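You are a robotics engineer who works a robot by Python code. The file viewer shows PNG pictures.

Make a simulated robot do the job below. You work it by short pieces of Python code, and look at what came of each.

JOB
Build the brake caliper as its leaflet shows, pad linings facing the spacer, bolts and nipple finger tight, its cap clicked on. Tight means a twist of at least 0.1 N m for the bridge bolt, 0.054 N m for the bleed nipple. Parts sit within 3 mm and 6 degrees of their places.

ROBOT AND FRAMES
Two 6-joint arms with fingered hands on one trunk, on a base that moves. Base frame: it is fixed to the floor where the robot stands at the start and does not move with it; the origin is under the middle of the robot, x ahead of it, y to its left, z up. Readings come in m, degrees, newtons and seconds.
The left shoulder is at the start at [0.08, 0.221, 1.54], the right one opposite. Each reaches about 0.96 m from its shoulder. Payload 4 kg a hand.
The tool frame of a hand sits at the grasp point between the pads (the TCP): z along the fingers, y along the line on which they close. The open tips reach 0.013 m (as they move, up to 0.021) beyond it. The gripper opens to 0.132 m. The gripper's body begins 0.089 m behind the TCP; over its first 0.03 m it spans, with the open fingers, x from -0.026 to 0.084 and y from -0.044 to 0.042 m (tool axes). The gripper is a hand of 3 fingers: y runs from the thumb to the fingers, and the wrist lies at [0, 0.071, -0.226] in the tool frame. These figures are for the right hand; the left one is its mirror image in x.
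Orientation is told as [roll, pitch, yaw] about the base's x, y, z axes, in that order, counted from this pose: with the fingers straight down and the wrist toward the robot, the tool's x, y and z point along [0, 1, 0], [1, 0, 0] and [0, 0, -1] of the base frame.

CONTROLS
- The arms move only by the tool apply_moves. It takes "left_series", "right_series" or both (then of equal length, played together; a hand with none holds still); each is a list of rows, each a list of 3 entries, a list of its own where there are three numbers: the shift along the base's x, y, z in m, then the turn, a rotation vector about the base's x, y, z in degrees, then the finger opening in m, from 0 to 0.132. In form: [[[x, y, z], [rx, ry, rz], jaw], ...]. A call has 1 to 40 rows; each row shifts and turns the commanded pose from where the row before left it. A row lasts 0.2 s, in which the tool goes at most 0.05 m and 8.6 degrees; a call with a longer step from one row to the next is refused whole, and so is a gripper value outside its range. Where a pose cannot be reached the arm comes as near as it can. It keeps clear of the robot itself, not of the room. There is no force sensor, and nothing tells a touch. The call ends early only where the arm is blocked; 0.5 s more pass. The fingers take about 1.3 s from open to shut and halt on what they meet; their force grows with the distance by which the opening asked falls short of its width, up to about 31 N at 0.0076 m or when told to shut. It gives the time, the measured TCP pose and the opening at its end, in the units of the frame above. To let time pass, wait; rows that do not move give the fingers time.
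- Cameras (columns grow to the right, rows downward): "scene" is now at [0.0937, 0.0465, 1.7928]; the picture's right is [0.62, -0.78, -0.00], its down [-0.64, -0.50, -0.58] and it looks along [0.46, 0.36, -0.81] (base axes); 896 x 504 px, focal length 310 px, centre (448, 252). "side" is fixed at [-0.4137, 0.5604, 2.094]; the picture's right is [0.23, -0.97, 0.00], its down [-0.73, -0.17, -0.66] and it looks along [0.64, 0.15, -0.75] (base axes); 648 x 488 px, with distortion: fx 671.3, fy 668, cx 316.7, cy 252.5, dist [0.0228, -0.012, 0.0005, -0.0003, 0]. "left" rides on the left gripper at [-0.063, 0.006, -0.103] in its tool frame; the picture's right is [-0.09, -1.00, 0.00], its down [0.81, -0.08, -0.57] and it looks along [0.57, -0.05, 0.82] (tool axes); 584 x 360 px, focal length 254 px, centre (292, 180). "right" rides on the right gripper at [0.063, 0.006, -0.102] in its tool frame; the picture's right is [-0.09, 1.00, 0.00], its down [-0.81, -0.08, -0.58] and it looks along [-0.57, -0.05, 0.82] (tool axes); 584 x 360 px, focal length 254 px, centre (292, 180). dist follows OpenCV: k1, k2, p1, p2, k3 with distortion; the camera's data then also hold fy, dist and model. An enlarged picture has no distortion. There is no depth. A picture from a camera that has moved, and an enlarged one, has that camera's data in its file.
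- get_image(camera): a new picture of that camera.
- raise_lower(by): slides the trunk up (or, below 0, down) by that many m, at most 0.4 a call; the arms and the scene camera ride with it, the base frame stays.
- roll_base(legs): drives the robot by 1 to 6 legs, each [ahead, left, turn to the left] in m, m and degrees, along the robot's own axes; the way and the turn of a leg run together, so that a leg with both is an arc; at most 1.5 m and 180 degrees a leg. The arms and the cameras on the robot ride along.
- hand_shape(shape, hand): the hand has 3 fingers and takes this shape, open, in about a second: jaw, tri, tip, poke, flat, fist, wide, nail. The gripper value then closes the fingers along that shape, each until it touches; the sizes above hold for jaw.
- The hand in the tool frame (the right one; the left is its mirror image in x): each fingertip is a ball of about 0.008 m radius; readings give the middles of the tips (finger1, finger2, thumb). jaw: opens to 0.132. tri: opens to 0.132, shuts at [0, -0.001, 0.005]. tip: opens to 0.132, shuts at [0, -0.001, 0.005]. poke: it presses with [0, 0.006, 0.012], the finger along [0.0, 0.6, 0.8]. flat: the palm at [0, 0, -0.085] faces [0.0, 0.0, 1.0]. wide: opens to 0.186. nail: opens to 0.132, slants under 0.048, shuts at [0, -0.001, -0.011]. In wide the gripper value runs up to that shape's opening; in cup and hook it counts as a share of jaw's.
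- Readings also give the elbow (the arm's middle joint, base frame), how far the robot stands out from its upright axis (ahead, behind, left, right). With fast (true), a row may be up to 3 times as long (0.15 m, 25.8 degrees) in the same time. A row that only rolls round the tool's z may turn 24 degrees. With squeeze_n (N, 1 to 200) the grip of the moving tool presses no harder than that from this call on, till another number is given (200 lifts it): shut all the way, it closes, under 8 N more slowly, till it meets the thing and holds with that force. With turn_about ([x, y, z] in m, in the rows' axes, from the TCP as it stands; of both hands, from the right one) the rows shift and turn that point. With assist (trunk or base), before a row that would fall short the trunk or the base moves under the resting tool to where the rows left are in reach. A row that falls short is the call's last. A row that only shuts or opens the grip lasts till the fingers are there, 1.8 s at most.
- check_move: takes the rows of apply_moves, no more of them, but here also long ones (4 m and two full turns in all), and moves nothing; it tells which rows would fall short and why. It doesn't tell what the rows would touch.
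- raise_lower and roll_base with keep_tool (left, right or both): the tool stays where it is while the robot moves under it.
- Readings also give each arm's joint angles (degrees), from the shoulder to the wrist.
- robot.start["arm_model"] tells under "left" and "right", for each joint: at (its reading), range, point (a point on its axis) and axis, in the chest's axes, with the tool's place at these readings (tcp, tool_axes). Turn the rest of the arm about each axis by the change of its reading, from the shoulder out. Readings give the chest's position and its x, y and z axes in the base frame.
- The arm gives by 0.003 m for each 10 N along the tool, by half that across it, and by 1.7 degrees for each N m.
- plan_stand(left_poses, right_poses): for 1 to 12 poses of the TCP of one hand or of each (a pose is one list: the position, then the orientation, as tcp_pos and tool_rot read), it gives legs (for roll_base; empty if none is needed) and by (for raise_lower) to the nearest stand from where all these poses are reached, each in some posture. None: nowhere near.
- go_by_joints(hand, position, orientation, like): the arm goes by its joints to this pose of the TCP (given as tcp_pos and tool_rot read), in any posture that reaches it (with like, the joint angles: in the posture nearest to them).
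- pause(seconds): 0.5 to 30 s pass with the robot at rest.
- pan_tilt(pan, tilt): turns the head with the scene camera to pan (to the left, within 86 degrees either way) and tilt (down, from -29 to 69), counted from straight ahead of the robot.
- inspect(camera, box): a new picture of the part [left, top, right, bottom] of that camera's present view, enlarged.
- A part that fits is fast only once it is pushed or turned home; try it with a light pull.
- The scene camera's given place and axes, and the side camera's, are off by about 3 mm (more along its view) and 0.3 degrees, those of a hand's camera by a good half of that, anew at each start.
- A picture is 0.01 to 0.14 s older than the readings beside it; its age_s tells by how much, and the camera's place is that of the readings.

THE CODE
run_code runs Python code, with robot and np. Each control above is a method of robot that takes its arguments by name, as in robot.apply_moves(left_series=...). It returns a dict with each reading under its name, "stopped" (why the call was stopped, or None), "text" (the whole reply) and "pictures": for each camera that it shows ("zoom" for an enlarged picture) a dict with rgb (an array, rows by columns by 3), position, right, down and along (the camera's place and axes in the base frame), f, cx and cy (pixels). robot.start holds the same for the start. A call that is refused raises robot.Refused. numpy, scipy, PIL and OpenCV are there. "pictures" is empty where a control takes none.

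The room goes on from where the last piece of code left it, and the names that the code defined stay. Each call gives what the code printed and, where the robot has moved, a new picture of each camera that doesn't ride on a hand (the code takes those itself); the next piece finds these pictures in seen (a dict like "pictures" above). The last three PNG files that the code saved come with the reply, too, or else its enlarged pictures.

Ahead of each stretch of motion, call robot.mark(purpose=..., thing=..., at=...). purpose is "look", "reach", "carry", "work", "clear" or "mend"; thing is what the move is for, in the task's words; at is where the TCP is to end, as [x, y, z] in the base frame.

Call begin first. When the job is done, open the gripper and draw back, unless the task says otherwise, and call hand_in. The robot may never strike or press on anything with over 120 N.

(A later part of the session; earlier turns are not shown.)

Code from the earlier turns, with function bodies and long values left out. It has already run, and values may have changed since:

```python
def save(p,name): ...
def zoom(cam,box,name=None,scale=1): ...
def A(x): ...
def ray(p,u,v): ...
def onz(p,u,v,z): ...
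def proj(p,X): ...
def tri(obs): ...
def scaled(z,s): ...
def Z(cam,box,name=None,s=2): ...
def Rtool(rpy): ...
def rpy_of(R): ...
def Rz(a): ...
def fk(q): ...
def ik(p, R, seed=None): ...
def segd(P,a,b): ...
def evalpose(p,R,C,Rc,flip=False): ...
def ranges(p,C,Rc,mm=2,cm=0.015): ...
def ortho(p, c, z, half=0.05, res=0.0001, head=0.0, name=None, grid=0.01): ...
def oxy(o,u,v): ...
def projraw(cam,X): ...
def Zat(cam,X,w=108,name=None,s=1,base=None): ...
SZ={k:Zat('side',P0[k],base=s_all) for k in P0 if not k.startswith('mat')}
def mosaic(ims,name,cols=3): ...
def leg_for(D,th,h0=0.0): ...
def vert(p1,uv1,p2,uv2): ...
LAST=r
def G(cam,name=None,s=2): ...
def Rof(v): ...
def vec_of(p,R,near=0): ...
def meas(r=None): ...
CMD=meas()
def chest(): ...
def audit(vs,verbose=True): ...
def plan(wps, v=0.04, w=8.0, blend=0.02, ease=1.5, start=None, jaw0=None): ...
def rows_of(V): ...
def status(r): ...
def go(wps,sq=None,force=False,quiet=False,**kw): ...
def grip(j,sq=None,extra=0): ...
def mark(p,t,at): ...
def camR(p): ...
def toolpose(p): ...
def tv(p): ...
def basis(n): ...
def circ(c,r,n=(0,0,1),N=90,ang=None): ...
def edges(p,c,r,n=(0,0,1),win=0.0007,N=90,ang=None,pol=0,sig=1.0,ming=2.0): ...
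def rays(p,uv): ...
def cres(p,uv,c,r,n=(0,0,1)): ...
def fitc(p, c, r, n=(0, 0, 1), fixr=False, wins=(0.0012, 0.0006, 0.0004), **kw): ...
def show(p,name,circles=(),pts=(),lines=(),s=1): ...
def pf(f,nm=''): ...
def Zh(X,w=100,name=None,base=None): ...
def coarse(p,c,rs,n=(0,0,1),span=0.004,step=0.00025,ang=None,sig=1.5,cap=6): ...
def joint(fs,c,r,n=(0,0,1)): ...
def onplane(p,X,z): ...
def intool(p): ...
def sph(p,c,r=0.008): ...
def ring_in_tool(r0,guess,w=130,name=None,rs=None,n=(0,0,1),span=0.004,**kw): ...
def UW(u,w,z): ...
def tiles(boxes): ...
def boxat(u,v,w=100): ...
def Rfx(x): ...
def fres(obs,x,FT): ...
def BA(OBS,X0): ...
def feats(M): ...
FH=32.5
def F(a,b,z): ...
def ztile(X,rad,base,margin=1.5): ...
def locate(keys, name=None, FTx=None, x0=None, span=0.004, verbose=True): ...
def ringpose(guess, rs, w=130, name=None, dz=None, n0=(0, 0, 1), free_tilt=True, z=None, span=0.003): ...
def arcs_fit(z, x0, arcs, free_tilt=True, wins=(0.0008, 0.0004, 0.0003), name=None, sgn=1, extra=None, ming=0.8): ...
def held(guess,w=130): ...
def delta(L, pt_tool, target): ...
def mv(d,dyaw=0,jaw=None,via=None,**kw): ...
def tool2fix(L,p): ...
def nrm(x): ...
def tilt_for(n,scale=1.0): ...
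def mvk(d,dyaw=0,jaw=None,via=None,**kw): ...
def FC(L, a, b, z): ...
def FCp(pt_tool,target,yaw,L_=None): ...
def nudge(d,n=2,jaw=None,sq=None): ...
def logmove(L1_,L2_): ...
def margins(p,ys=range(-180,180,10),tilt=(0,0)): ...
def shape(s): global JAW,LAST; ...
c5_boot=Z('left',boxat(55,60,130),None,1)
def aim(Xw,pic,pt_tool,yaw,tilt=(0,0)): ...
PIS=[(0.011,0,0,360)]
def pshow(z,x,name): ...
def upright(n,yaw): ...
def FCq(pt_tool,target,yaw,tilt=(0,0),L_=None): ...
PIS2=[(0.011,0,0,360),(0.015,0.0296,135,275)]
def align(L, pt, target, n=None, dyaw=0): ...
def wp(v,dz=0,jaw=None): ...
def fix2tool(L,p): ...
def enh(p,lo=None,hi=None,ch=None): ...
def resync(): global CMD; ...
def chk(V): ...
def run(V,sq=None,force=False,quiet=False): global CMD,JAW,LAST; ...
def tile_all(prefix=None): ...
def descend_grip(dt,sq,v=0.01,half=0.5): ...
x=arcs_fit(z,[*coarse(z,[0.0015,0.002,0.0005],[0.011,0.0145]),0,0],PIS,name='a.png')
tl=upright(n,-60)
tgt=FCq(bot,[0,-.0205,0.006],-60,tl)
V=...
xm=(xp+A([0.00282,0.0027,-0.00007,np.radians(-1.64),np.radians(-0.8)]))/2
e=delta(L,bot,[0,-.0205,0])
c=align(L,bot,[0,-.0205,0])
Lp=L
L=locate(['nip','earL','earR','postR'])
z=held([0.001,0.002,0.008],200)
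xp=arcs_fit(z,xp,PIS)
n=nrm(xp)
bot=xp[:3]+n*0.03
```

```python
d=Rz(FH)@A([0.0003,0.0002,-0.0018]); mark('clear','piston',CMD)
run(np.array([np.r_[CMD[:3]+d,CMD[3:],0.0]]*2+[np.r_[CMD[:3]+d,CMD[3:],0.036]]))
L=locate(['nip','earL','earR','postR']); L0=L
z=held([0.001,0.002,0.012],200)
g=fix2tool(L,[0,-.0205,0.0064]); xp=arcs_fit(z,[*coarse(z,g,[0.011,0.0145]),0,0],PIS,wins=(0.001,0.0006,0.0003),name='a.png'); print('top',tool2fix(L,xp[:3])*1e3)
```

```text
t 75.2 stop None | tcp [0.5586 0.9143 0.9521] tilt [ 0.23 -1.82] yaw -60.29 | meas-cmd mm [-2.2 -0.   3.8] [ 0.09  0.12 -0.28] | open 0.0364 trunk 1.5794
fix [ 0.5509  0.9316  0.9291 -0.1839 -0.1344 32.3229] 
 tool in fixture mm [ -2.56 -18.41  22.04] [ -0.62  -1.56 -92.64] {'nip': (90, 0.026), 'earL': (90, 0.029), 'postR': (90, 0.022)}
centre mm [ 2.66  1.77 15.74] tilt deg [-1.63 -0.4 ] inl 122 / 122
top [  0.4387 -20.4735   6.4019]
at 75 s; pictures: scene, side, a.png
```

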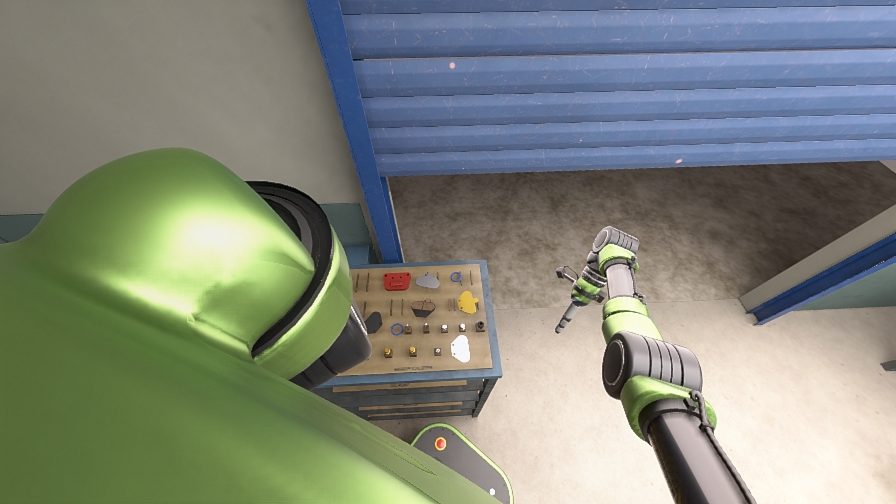

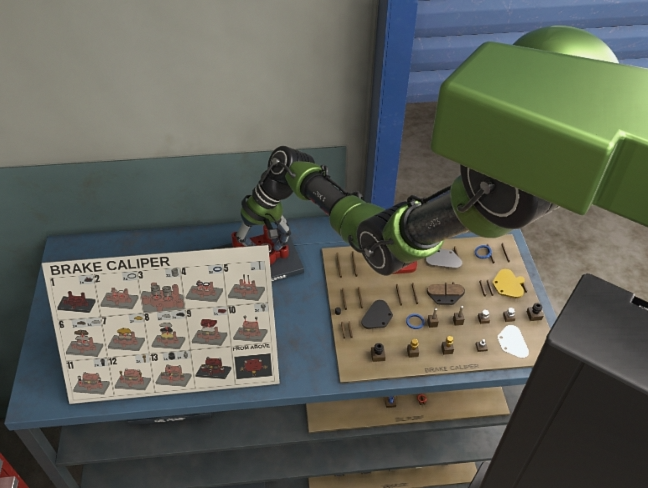

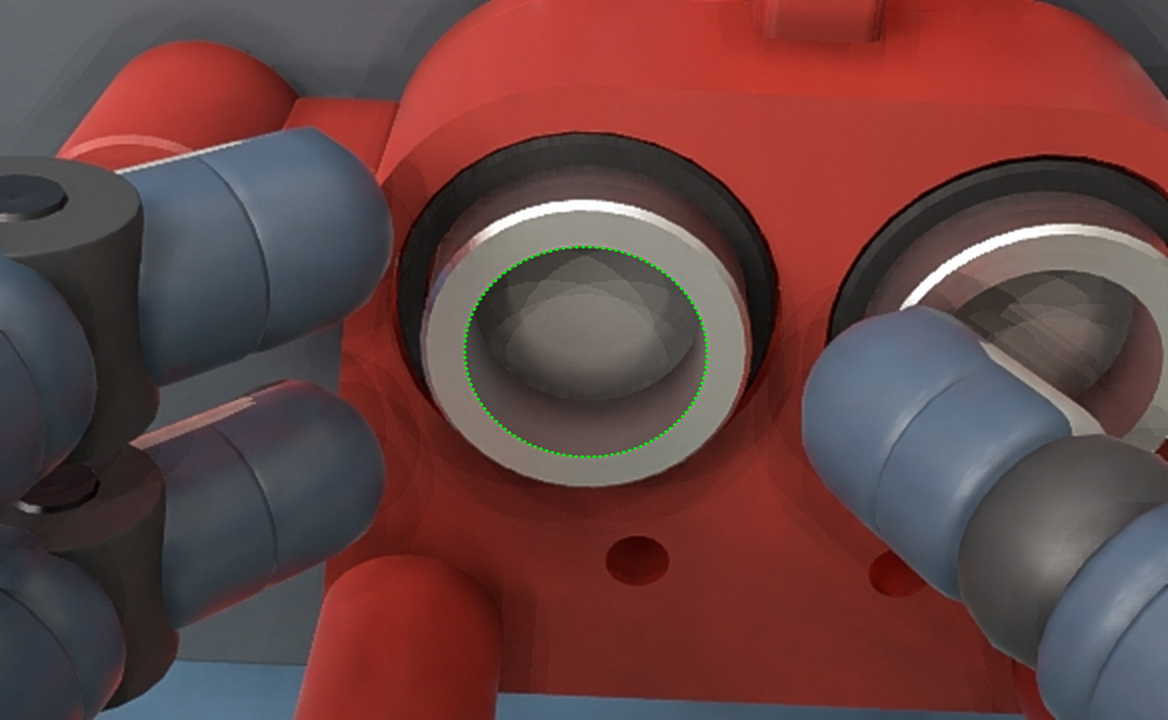

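```python
g=fix2tool(L,[0,.0205,0.0064]); z=held(g,150); xq=arcs_fit(z,[*coarse(z,g,[0.011,0.0145]),*xp[3:]],PIS,free_tilt=False,wins=(0.001,0.0006,0.0003)); print('left top',tool2fix(L,xq[:3])*1e3)
f=fitc(c5_boot,coarse(c5_boot,[0.468,0.549,0.8915],[0.0153,0.0188]),0.0153); pf(f,'boot1'); B1=f['c']
mark('reach','dust boot',[0.468,0.55,0.887])
V=plan([(CMD[0],CMD[1],0.985,-60),(*UW(0.74,0.52,0.995),-90),(0.495,0.565,0.975,-130)],blend=0.05,v=0.045)
print(len(V),audit(V),chk(V)); run(V); shape('nail')
v6=G('left','a.png')
V=plan([(0.475,0.555,0.935,-143,0.05),(0.470,0.551,0.905,-148,0.044),(0.470,0.551,0.885,-148,0.044)],v=0.015); print(audit(V),chk(V))
```

```text
centre mm [  0.81 -39.72  15.28] tilt deg [-1.63 -0.4 ] inl 69 / 81
left top [ 0.506  21.0669  6.4062]
boot1 [0.4688 0.5472 0.8915] r 15.46 mm 90 90 sd 0.028
11 {'joint': (32.211, 10), 'elbow': (56.61, 0), 'leaf': (0.104, 0), 'camleaf': (0.083, 2), 'post': (0.073, 2), 'wall': (0.068, 0)} ok
t 78.7 stop None | tcp [0.4913 0.5643 0.9774] tilt [-0.08  0.06] yaw -130.3 | meas-cmd mm [-3.7 -0.7  2.4] [-0.08  0.06 -0.3 ] | open 0.0353 trunk 1.5789
t 79.6 stop None | tcp [0.4915 0.5643 0.9773] tilt [-0.08  0.06] yaw -130.3 | meas-cmd mm [-3.5 -0.7  2.3] [-0.08  0.06 -0.3 ] | open 0.1293 trunk 1.5789
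{'joint': (16.921, 7), 'elbow': (101.621, 8), 'leaf': (0.243, 0), 'camleaf': (0.211, 4), 'post': (0.187, 0), 'wall': (0.278, 0)} ok
at 80 s; pictures: scene, side, a.png
```

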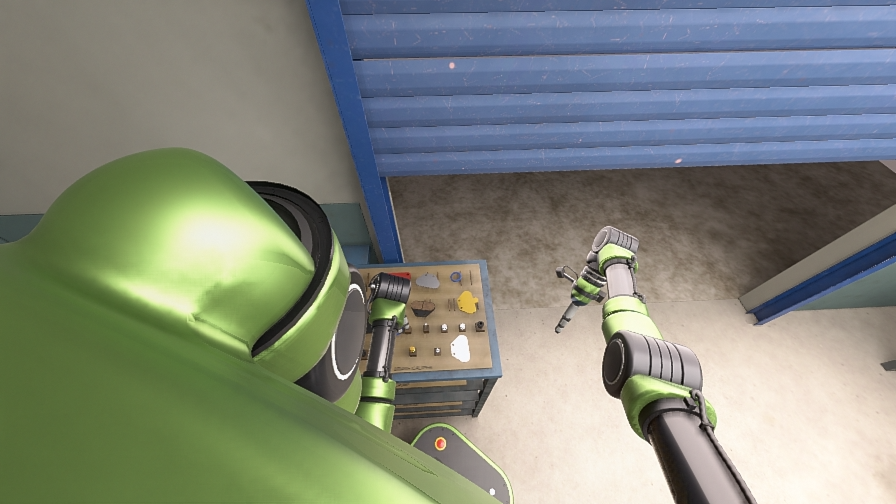

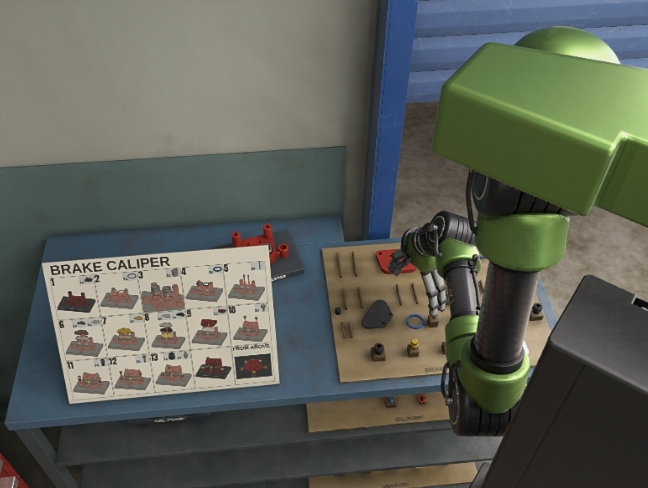

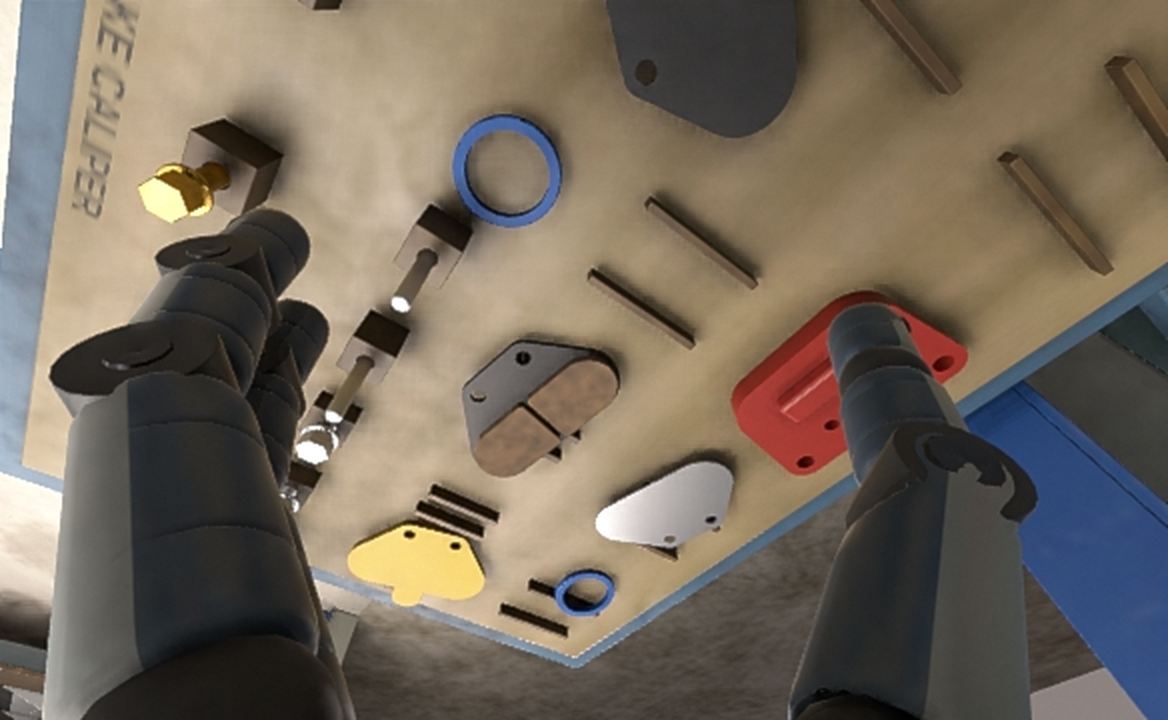

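```python
z6=Z('left',boxat(243,100,130),None,1)
V6=dict(padA=Z('left',boxat(270,203,120),None,1),shim1=Z('left',boxat(332,252,100),None,1),spacer=Z('left',boxat(208,280,100),None,1),boot2=Z('left',boxat(290,297,100),None,1),pins=Z('left',boxat(195,160,200),None,1),padB=Z('left',boxat(350,35,130),None,1),bridge=Z('left',boxat(425,190,160),None,1))
c=coarse(z6,onz(v6,253.5,85,0.8915),[0.0154,0.019]); fi=fitc(z6,c,0.0154); pf(fi); fo=fitc(z6,fi['c'],0.019); pf(fo); B1=fi['c']
z6s=scaled(z6,2)
show(z6s,'a.png',[(fi['c'],fi['r']),(fi['c'],fo['r']),(fi['c']-[0,0,0.004],fi['r'])])
p=SZ['boot1']; a=fitc(p,coarse(p,[0.4655,0.5497,0.9],[0.0154,0.019]),0.0154,wins=(0.001,0.0006)); pf(a,'side')
```

```text
[0.4671 0.5486 0.8915] r 15.37 mm 90 90 sd 0.024
 [0.467  0.5483 0.8915] r 19.26 mm 58 77 sd 0.065
side [0.4665 0.5496 0.9   ] r 15.24 mm 90 90 sd 0.049
at 80 s; pictures: a.png
```

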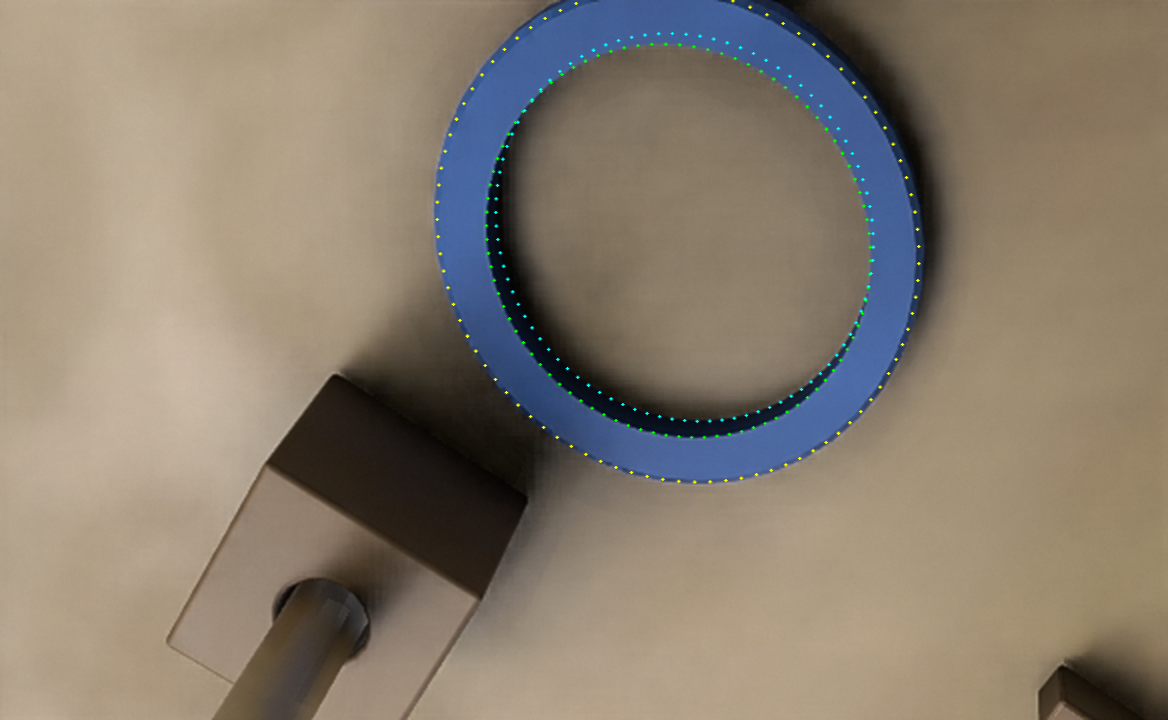

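```python
RB=0.01537; BOOT=[(RB,0,0,360)]
for uv in [(336,374),(528,500)]:
    X=onz(z6s,*uv,0.8875); print((Rof([0,0,0,0,0,-150]).T@(X-B1))*1e3)
X=onz(z6s,1064,662,0.8875); print('rail',(Rof([0,0,0,0,0,-150]).T@(X-B1))*1e3)
pg=aim(B1,v6,[0.0014,0.0,-0.0062],-150)
V=plan([(pg[0]+0.004,pg[1]+0.006,pg[2]+0.05,-143,0.048),(pg[0],pg[1],pg[2]+0.025,-150,0.044),(pg[0],pg[1],pg[2]+0.014,-150,0.044)],v=0.015,blend=0.01); print(len(V),audit(V),chk(V)); run(V)
z=held([0.001,0,0.008],220); x=arcs_fit(z,[*coarse(z,[0.0014,0,0.008],[RB,0.019]),0,0],BOOT,free_tilt=False,wins=(0.0012,0.0006,0.0003),name='a.png')
```

```text
[23.2192 22.8288  4.    ]
[26.9307  4.6547  4.    ]
rail [ 20.8563 -44.4598   4.    ]
8 {'joint': (12.609, 6), 'elbow': (104.299, 7), 'leaf': (0.243, 3), 'camleaf': (0.209, 4), 'post': (0.187, 0), 'wall': (0.279, 0)} left hand would fall short: row 6, 7 (row 6: the arm would meet the robot's body; short by 0.013 m and 4.0 degrees; another posture of the arm reaches the last pose; with assist the robot looks for a 
Traceback (most recent call last):
  File "code76", line 7, in <module>
    V=plan([(pg[0]+0.004,pg[1]+0.006,pg[2]+0.05,-143,0.048),(pg[0],pg[1],pg[2]+0.025,-150,0.044),(pg[0],pg[1],pg[2]+0.014,-150,0.044)],v=0.015,blend=0.01); print(len(V),audit(V),chk(V)); run(V)
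                                                                                                                                                                                           ~~~^^^
  File "code66", line 18, in run
    if t!='ok': raise RuntimeError(t)
                ^^^^^^^^^^^^^^^^^^^^^
RuntimeError: left hand would fall short: row 6, 7 (row 6: the arm would meet the robot's body; short by 0.013 m and 4.0 degrees; another posture of the arm reaches the last pose; with assist the robot looks for a
at 80 s; pictures: scene, side
```

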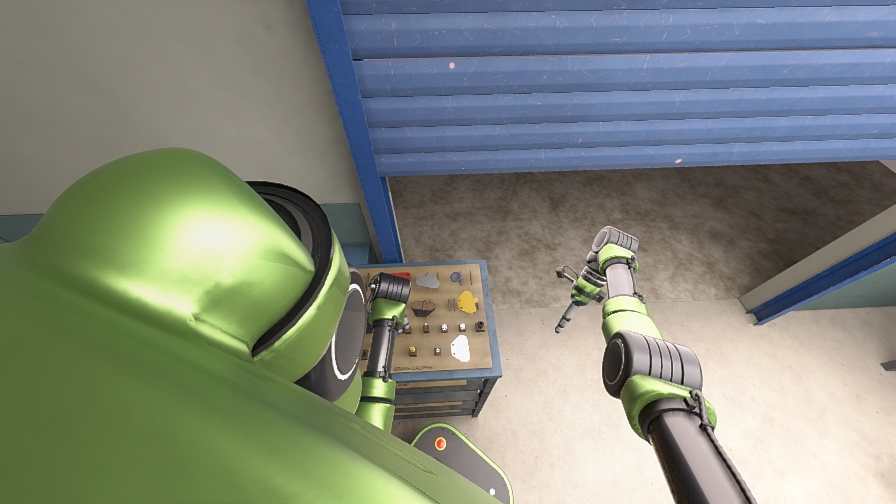

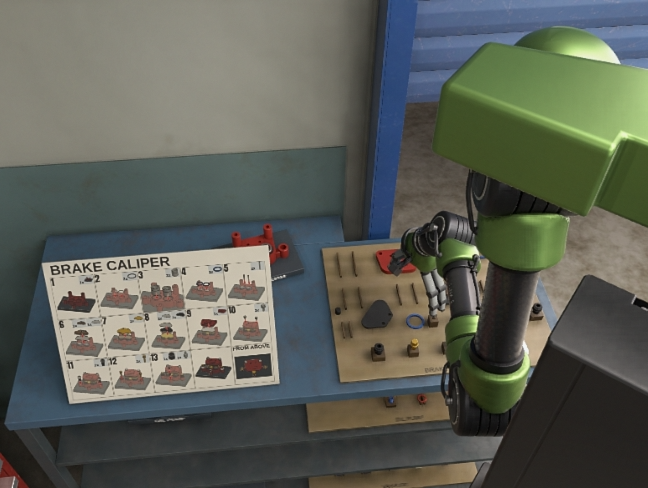

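```python
for yaw,tl in [(-147,(0,0)),(-148,(0,0)),(-149,(0,0)),(-150,(-0.4,1.0)),(-152,(-0.4,1.0))]:
    pg=aim(B1,v6,[0.0034,0.0,-0.0062],yaw,tl)
    V=plan([(pg[0]+0.008,pg[1]+0.008,pg[2]+0.05,-141,0.048,*tl),(pg[0],pg[1],pg[2]+0.022,yaw,0.044,*tl),(pg[0],pg[1],pg[2]-0.002,yaw,0.044,*tl)],v=0.01,blend=0.01); print(yaw,tl,pg,len(V),audit(V)['joint'],chk(V)[:90])
```

```text
-147 (0, 0) [0.4673 0.5519 0.8831] 12 (17.686, 8) left hand would fall short: row 9 (row 9: the arm would meet the robot's body; short by 0.
-148 (0, 0) [0.4673 0.552  0.8831] 12 (15.917, 8) left hand would fall short: row 8, 9 (row 8: the arm would meet the robot's body; short by
-149 (0, 0) [0.4674 0.552  0.8831] 12 (14.084, 9) left hand would fall short: row 8, 9 (row 8: the arm would meet the robot's body; short by
-150 (-0.4, 1.0) [0.4673 0.552  0.8831] 12 (11.459, 9) ok
-152 (-0.4, 1.0) [0.4674 0.552  0.8831] 12 (7.585, 9) ok
at 80 s; pictures: scene, side
```

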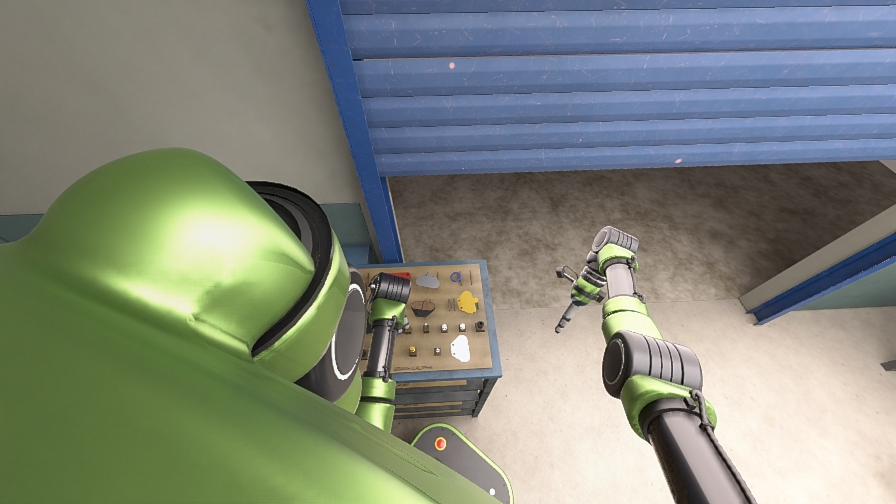

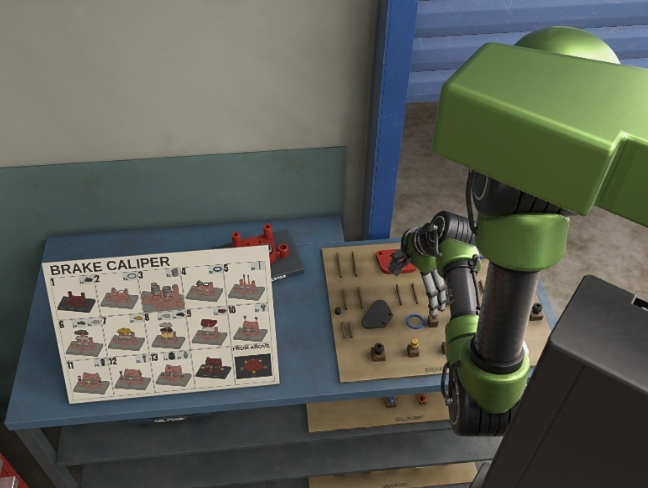

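```python
yaw=-151; tl=(-0.55,1.4); pg=aim(B1,v6,[0.0028,0.0,-0.0062],yaw,tl)
V=plan([(pg[0]+0.008,pg[1]+0.008,pg[2]+0.055,-141,0.048,*tl),(pg[0],pg[1],pg[2]+0.028,yaw,0.044,*tl),(pg[0],pg[1],pg[2]+0.016,yaw,0.044,*tl)],v=0.015,blend=0.01); run(V)
z=held([0.001,0,0.008],220); x=arcs_fit(z,[*coarse(z,[0.0028,0,0.01],[RB,0.019]),0,0.02],BOOT,wins=(0.0012,0.0006,0.0003),name='a.png')
```

```text
t 81.8 stop None | tcp [0.4648 0.5512 0.9014] tilt [-0.46  1.46] yaw -151.1 | meas-cmd mm [-2.8 -0.3  2.3] [ 0.09  0.06 -0.1 ] | open 0.0454 trunk 1.5789
centre mm [ 2.73 -0.82  9.49] tilt deg [ 0.46 -1.28] inl 120 / 122
at 82 s; pictures: scene, side, a.png
```

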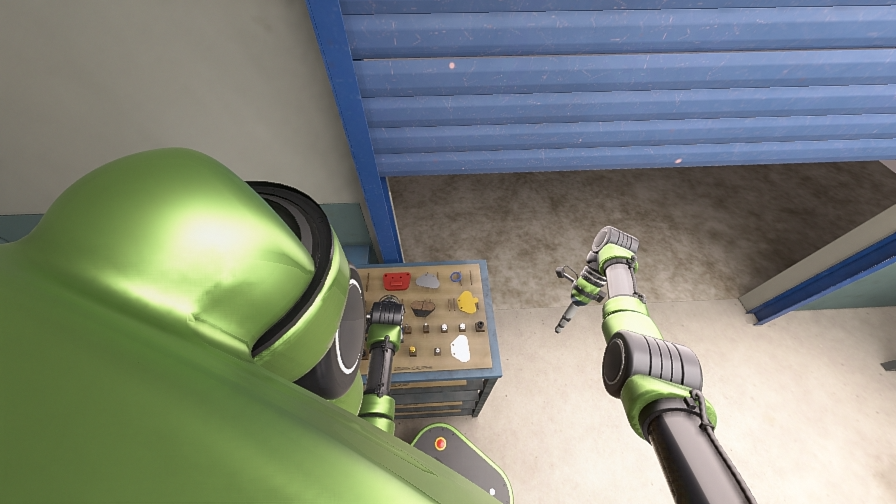

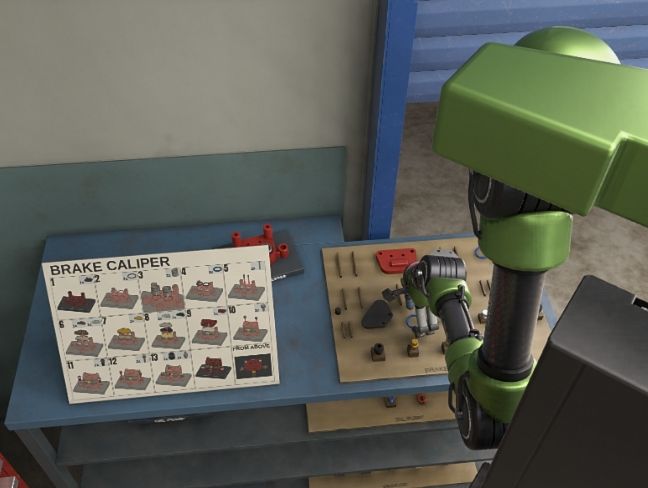

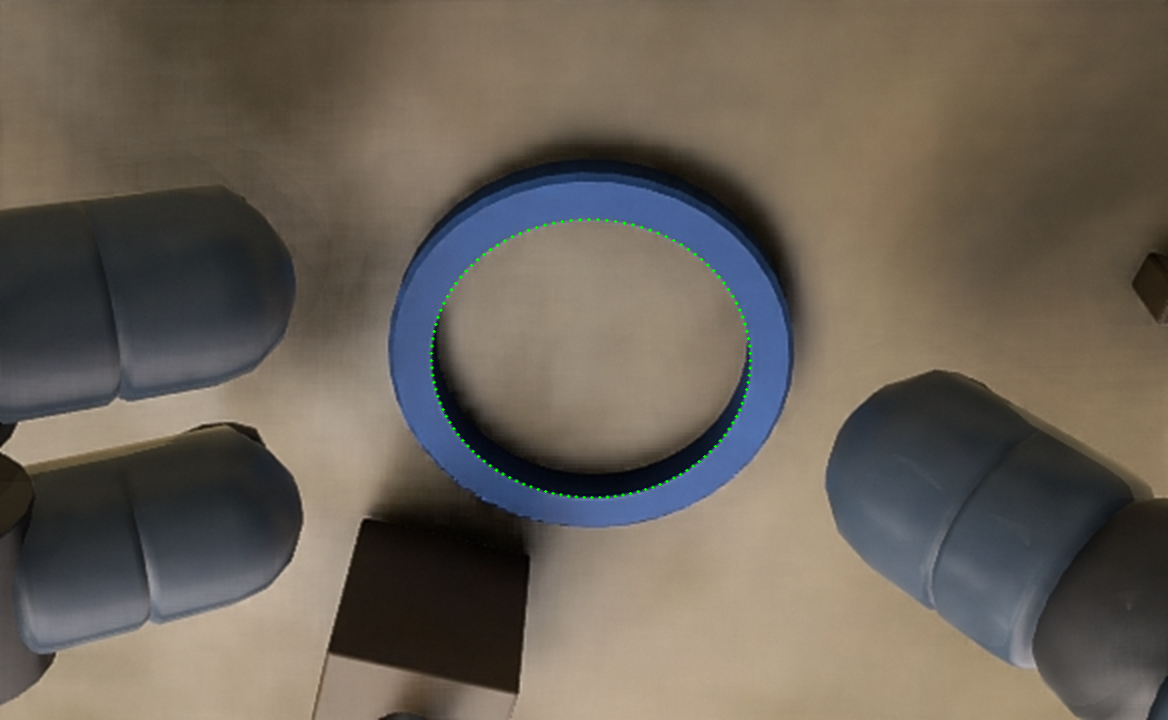

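```python
dt=x[:3]-A([0.0026,0.0,-0.0060]); d=Rof(CMD)@dt
mvk(d,via=d*[1,1,0.5],v=0.007,blend=0.004)
z=held([0.001,0,-0.005],200); x=arcs_fit(z,[*coarse(z,[0.0026,0,-0.0055],[RB,0.019]),*x[3:]],BOOT,wins=(0.0012,0.0006,0.0003),name='b.png'); print(LAST['left_fingertips'])
if x[2]<-0.0045:
    grip(0.0,sq=5); print(LAST['left_fingertips'])
    mark('carry','dust boot',F(0,-0.0205,0.0))
    go([(CMD[0]+0.001,CMD[1]+0.002,CMD[2]+0.024,-150,None,*CMD[3:5])],v=0.008,ease=0)
    z=held([0.001,0,-0.005],200); x=arcs_fit(z,[*coarse(z,x[:3],[RB,0.019]),*x[3:]],BOOT,wins=(0.0012,0.0006,0.0003),name='a.png')
```

```text
t 83.0 stop None | tcp [0.4656 0.5502 0.8873] tilt [-0.5   1.32] yaw -151.1 | meas-cmd mm [-2.4 -1.4  3.7] [ 0.05 -0.08 -0.1 ] | open 0.0435 trunk 1.579
centre mm [ 2.42  0.18 -4.81] tilt deg [ 0.35 -1.2 ] inl 121 / 122
[[-0.0125, 0.0303, -0.0108], [0.0122, 0.0304, -0.0097], [-0.0001, -0.0313, -0.0122]]
t 84.4 stop None | tcp [0.4655 0.5505 0.8873] tilt [-0.45  1.23] yaw -151.1 | meas-cmd mm [-2.5 -1.1  3.7] [ 0.1  -0.17 -0.1 ] | open 0.0276 trunk 1.5789
[[-0.012, 0.02, -0.011], [0.0115, 0.0228, -0.0115], [0.0004, -0.0225, -0.0128]]
t 85.7 stop None | tcp [0.466  0.5534 0.9074] tilt [-0.35  1.41] yaw -150.1 | meas-cmd mm [-3.  -0.2 -0.2] [ 0.2   0.01 -0.1 ] | open 0.027 trunk 1.5789
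centre mm [ 2.77 -0.27 -4.42] tilt deg [-0.4  -0.34] inl 101 / 110
at 86 s; pictures: scene, side, b.png, a.png
```

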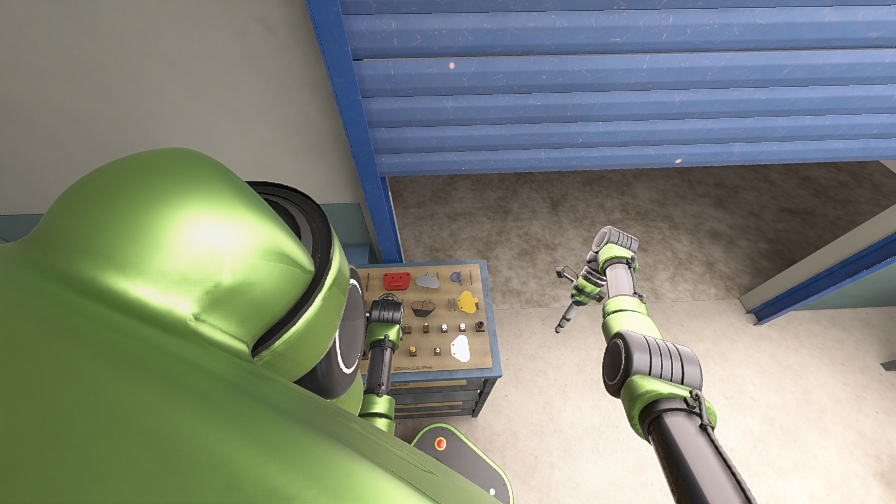

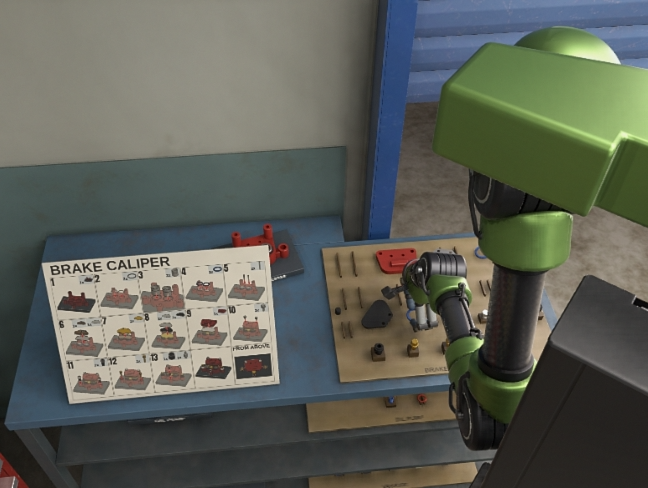

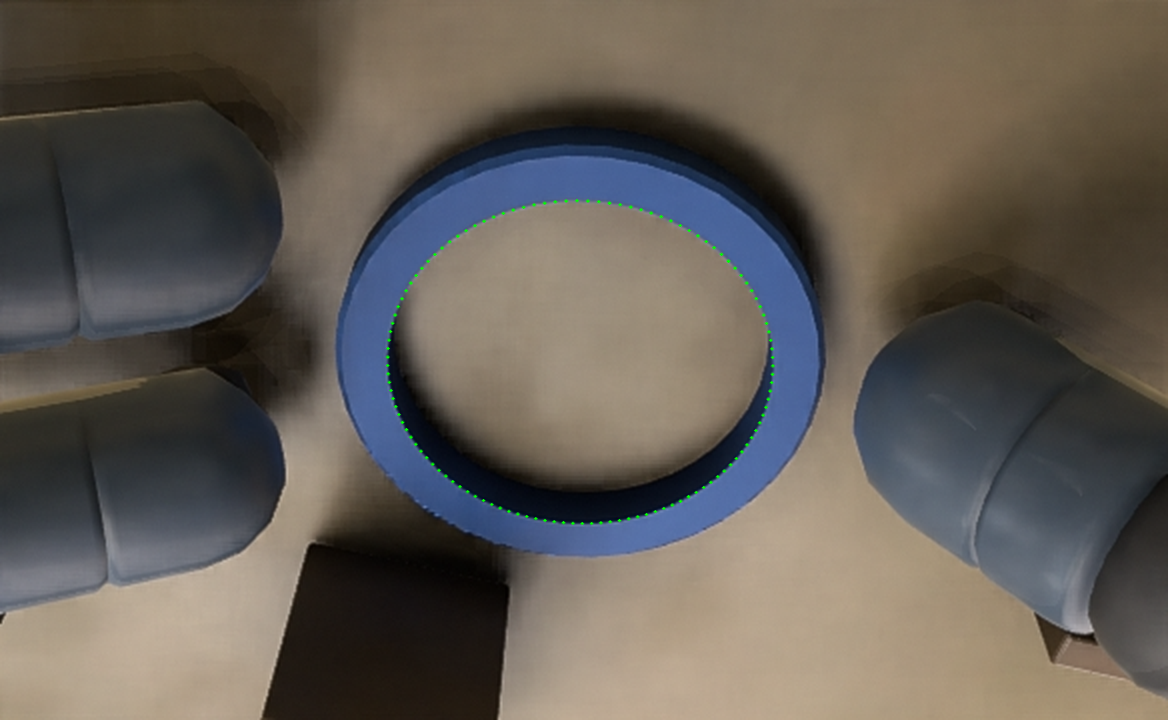

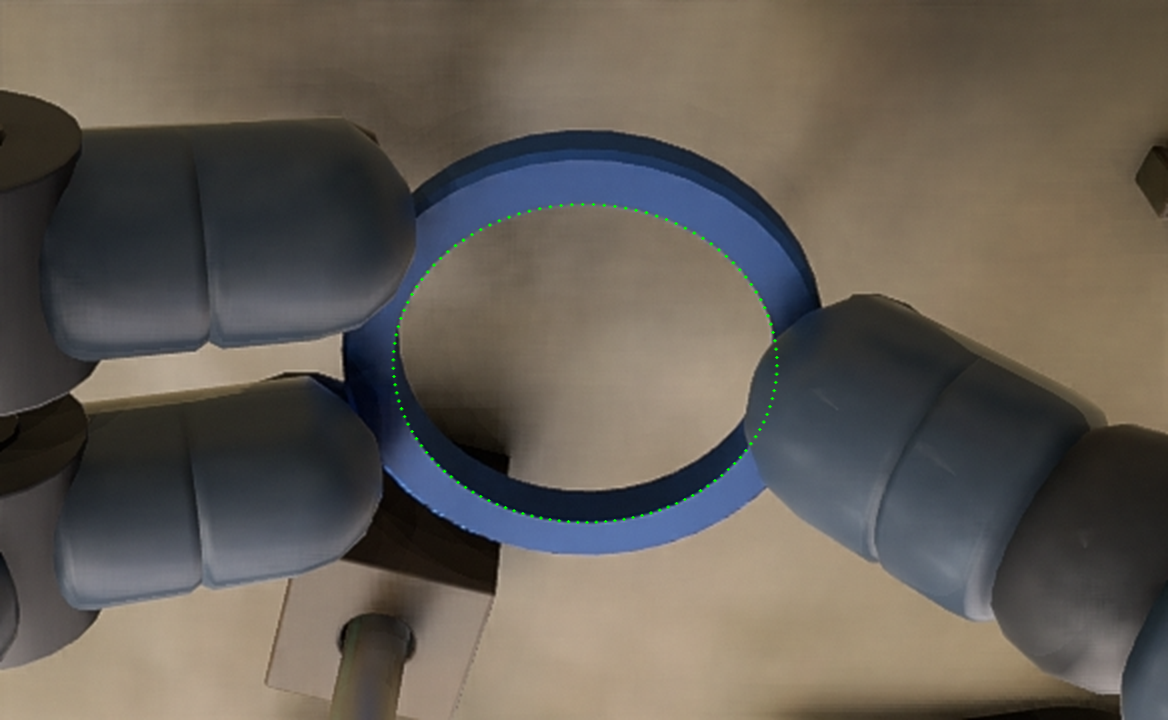

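```python
xb=x; yaw=-100; tgt=FCq(xb[:3],[0,-.0205,0.007+0.004+0.005],yaw)
V=plan([(0.492,0.575,0.955,-138),(*UW(0.72,0.53,0.985),-110),(tgt[0],tgt[1],0.975,yaw),(*tgt,yaw)],blend=0.035,v=0.04)
print(len(V),audit(V),chk(V)); run(V)
G('left','b.png')
L=locate(['nip','earL','earR','pinR','pinL','postL','postR'])
z=held([0.002,0,-0.002],170); xb=arcs_fit(z,xb,BOOT,wins=(0.0008,0.0005,0.0003),name='a.png'); n=nrm(xb); bot=xb[:3]+n*0.004
g=fix2tool(L,[0,-.0205,0.0068]); nt=L['R'].T@A([0,0,-1.]); xq=arcs_fit(z,[*g,nt[0],nt[1]],[(0.01095,0,0,360)],free_tilt=False,wins=(0.001,0.0006,0.0003)); PR=tool2fix(L,xq[:3]); print('piston top',PR*1e3)
print(delta(L,bot,PR)*1e3,'axis',np.degrees((L['R']@n)[:2]))
```

```text
12 {'joint': (14.377, 0), 'elbow': (58.924, 11), 'leaf': (0.071, 11), 'camleaf': (0.065, 7), 'post': (0.118, 8), 'wall': (0.09, 11)} ok
t 88.6 stop None | tcp [0.5577 0.9128 0.9393] tilt [ 0.18 -0.13] yaw -100.0 | meas-cmd mm [-3.6 -1.3  1.4] [ 0.18 -0.13 -0.  ] | open 0.027 trunk 1.5778
fix [ 0.5501  0.9319  0.929  -0.1831 -0.0217 32.4001] 
 tool in fixture mm [ -2.33 -19.91  10.07] [   0.18   -0.15 -132.54] {'nip': (89, 0.022), 'earL': (90, 0.019), 'earR': (9, 0.12), 'pinR': (4, 0.185), 'pinL': (90, 0.033), 'postL': (90, 0.025), 'postR': (90, 0.015)}
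centre mm [ 3.03 -0.35 -4.13] tilt deg [-0.34 -0.04] inl 104 / 113
centre mm [ 2.14 -1.26  3.1 ] tilt deg [0.01 0.24] inl 93 / 114
piston top [  0.1044 -20.4225   6.9729]
[-0.6926  1.0454 -3.2297] axis [-0.0733  0.4463]
at 89 s; pictures: scene, side, b.png, a.png
```

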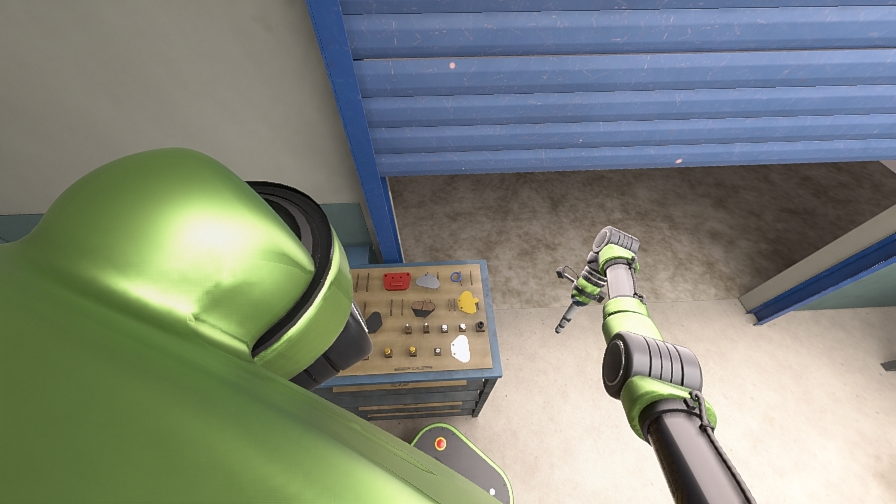

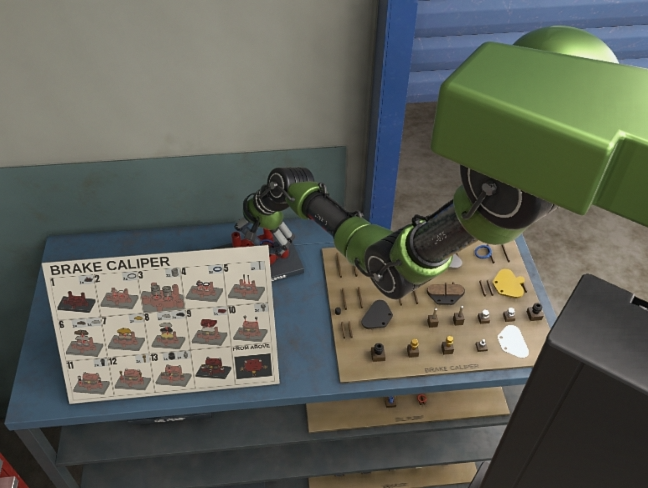

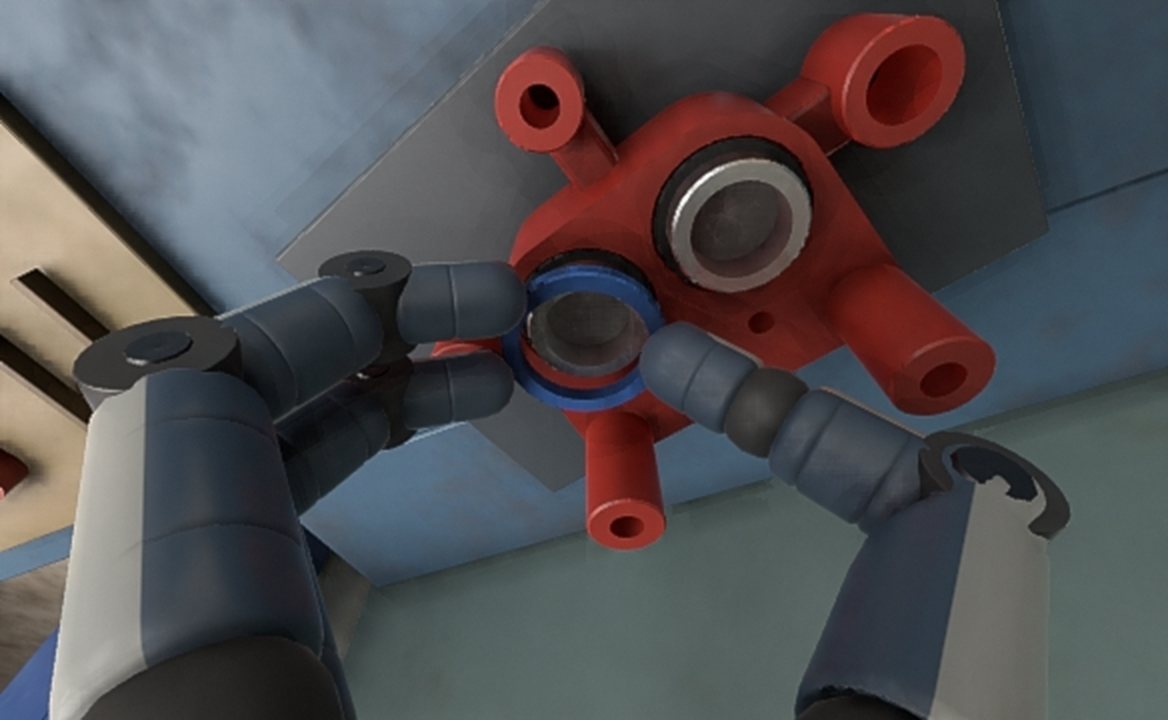

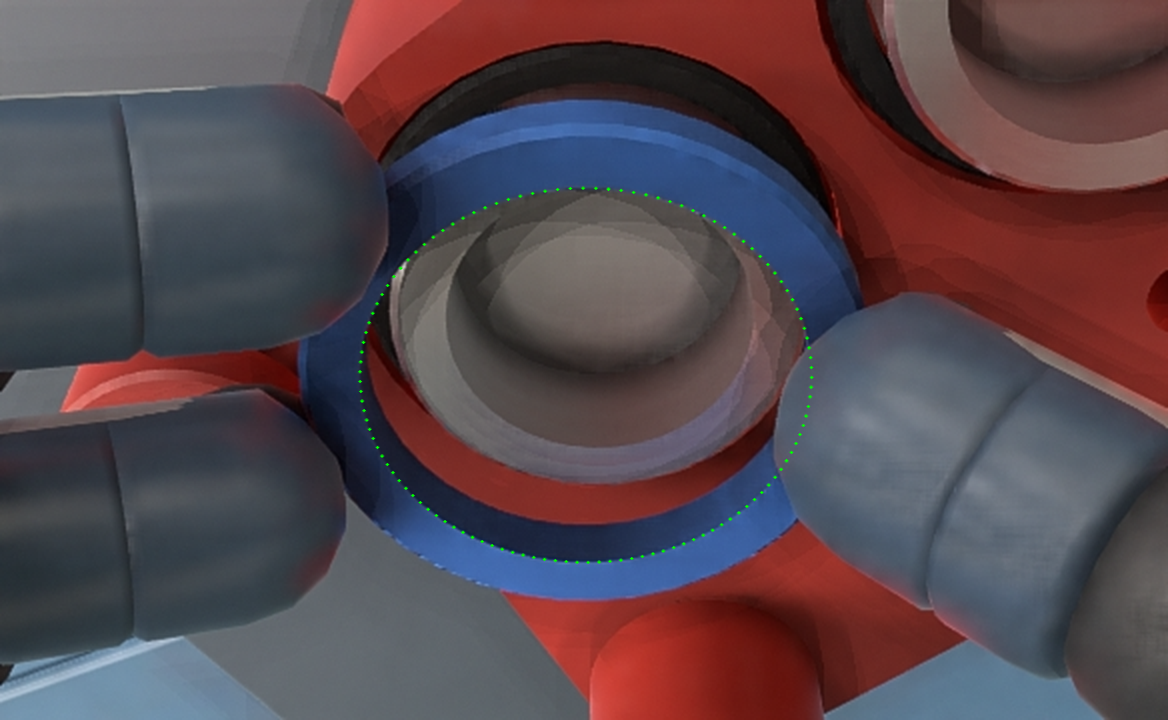

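```python
RB=0.01535; BOOT=[(RB,0,0,360)]
xb=arcs_fit(z,xb,BOOT,wins=(0.0004,0.0003)); n=nrm(xb); bot=xb[:3]+n*0.004; PR=A([0.0001,-0.02045,0.007])
c=align(L,bot,PR); go([wp(c,0.001)],v=0.003)
Lp=L; L=locate(['nip','earL','pinL','postL','postR']); logmove(Lp,L)
z=held([0.002,0,-0.002],170); xb=arcs_fit(z,xb,BOOT,wins=(0.0008,0.0005,0.0003),name='a.png'); n=nrm(xb); bot=xb[:3]+n*0.004
print(delta(L,bot,PR)*1e3)
```

```text
centre mm [ 2.94 -0.34 -4.27] tilt deg [-0.35 -0.05] inl 102 / 112
t 89.3 stop None | tcp [0.5577 0.9149 0.9373] tilt [ 0.18 -0.13] yaw -100.0 | meas-cmd mm [-3.  -0.3  1.8] [ 0.18 -0.13 -0.  ] | open 0.027 trunk 1.5778
fix [ 0.5489  0.9318  0.9281 -0.2143  0.0274 32.3341] 
 tool in fixture mm [ -2.15 -18.4    8.13] [   0.2    -0.24 -132.55] {'nip': (90, 0.023), 'earL': (90, 0.018), 'pinL': (90, 0.034), 'postL': (90, 0.024), 'postR': (90, 0.02)}
cmd [ 0.05  1.18 -2.34] actual [ 0.18  1.51 -1.94] err [0.13 0.33 0.4 ]
centre mm [ 2.95 -0.33 -4.25] tilt deg [-0.36 -0.1 ] inl 106 / 114
[ 0.0576 -0.3479 -1.3829]
at 89 s; pictures: scene, side, a.png
```

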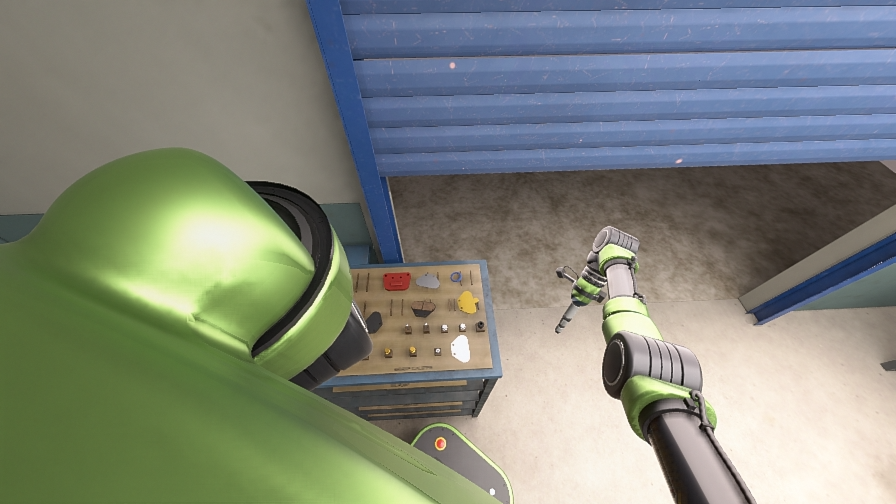

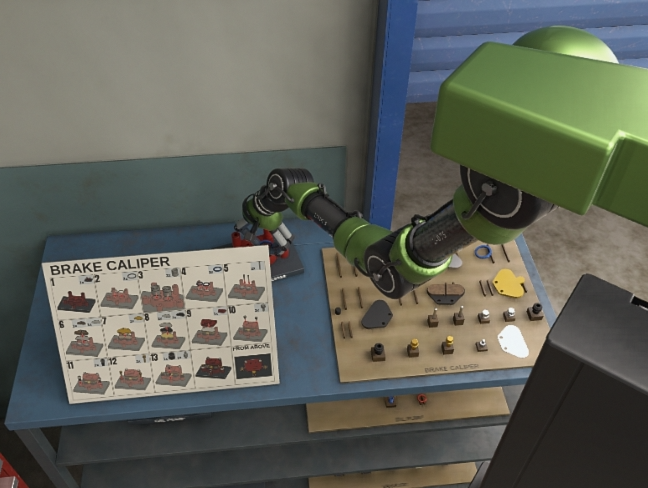

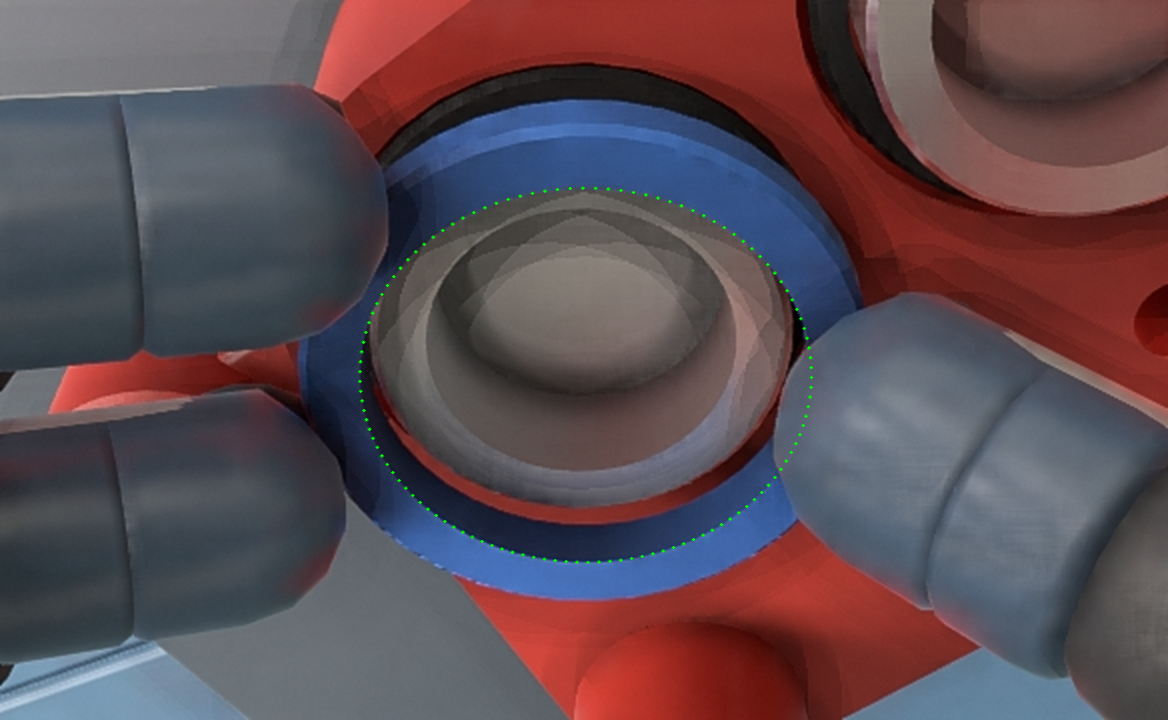

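```python
mark('work','dust boot',F(0,-0.0205,0.0))
c=align(L,bot,PR); go([wp(c,0.0008),wp(c,-0.006)],v=0.002,blend=0.0005)
Lp=L; L=locate(['nip','earL','pinL','postL','postR']); logmove(Lp,L)
z=held([0.002,0,-0.002],170); xb=arcs_fit(z,xb,BOOT,wins=(0.0008,0.0005,0.0003),name='a.png'); print(tool2fix(L,xb[:3])*1e3)
```

```text
t 90.8 stop None | tcp [0.5574 0.9151 0.9293] tilt [ 0.18 -0.13] yaw -100.0 | meas-cmd mm [-3.4  0.3  1.2] [ 0.18 -0.13 -0.  ] | open 0.027 trunk 1.5778
fix [ 0.5492  0.9313  0.9298 -0.0921  0.     32.4671] 
 tool in fixture mm [ -2.01 -18.4    0.31] [   0.21   -0.23 -132.55] {'nip': (90, 0.026), 'earL': (90, 0.02), 'pinL': (90, 0.035), 'postL': (83, 0.025), 'postR': (90, 0.018)}
cmd [-0.13 -0.32 -7.38] actual [ 0.14 -0.   -7.82] err [ 0.27  0.32 -0.43]
centre mm [ 3.63 -0.41 -3.79] tilt deg [3.49 2.21] inl 67 / 105
[  0.9316 -20.5696   4.1043]
at 91 s; pictures: scene, side, a.png
```

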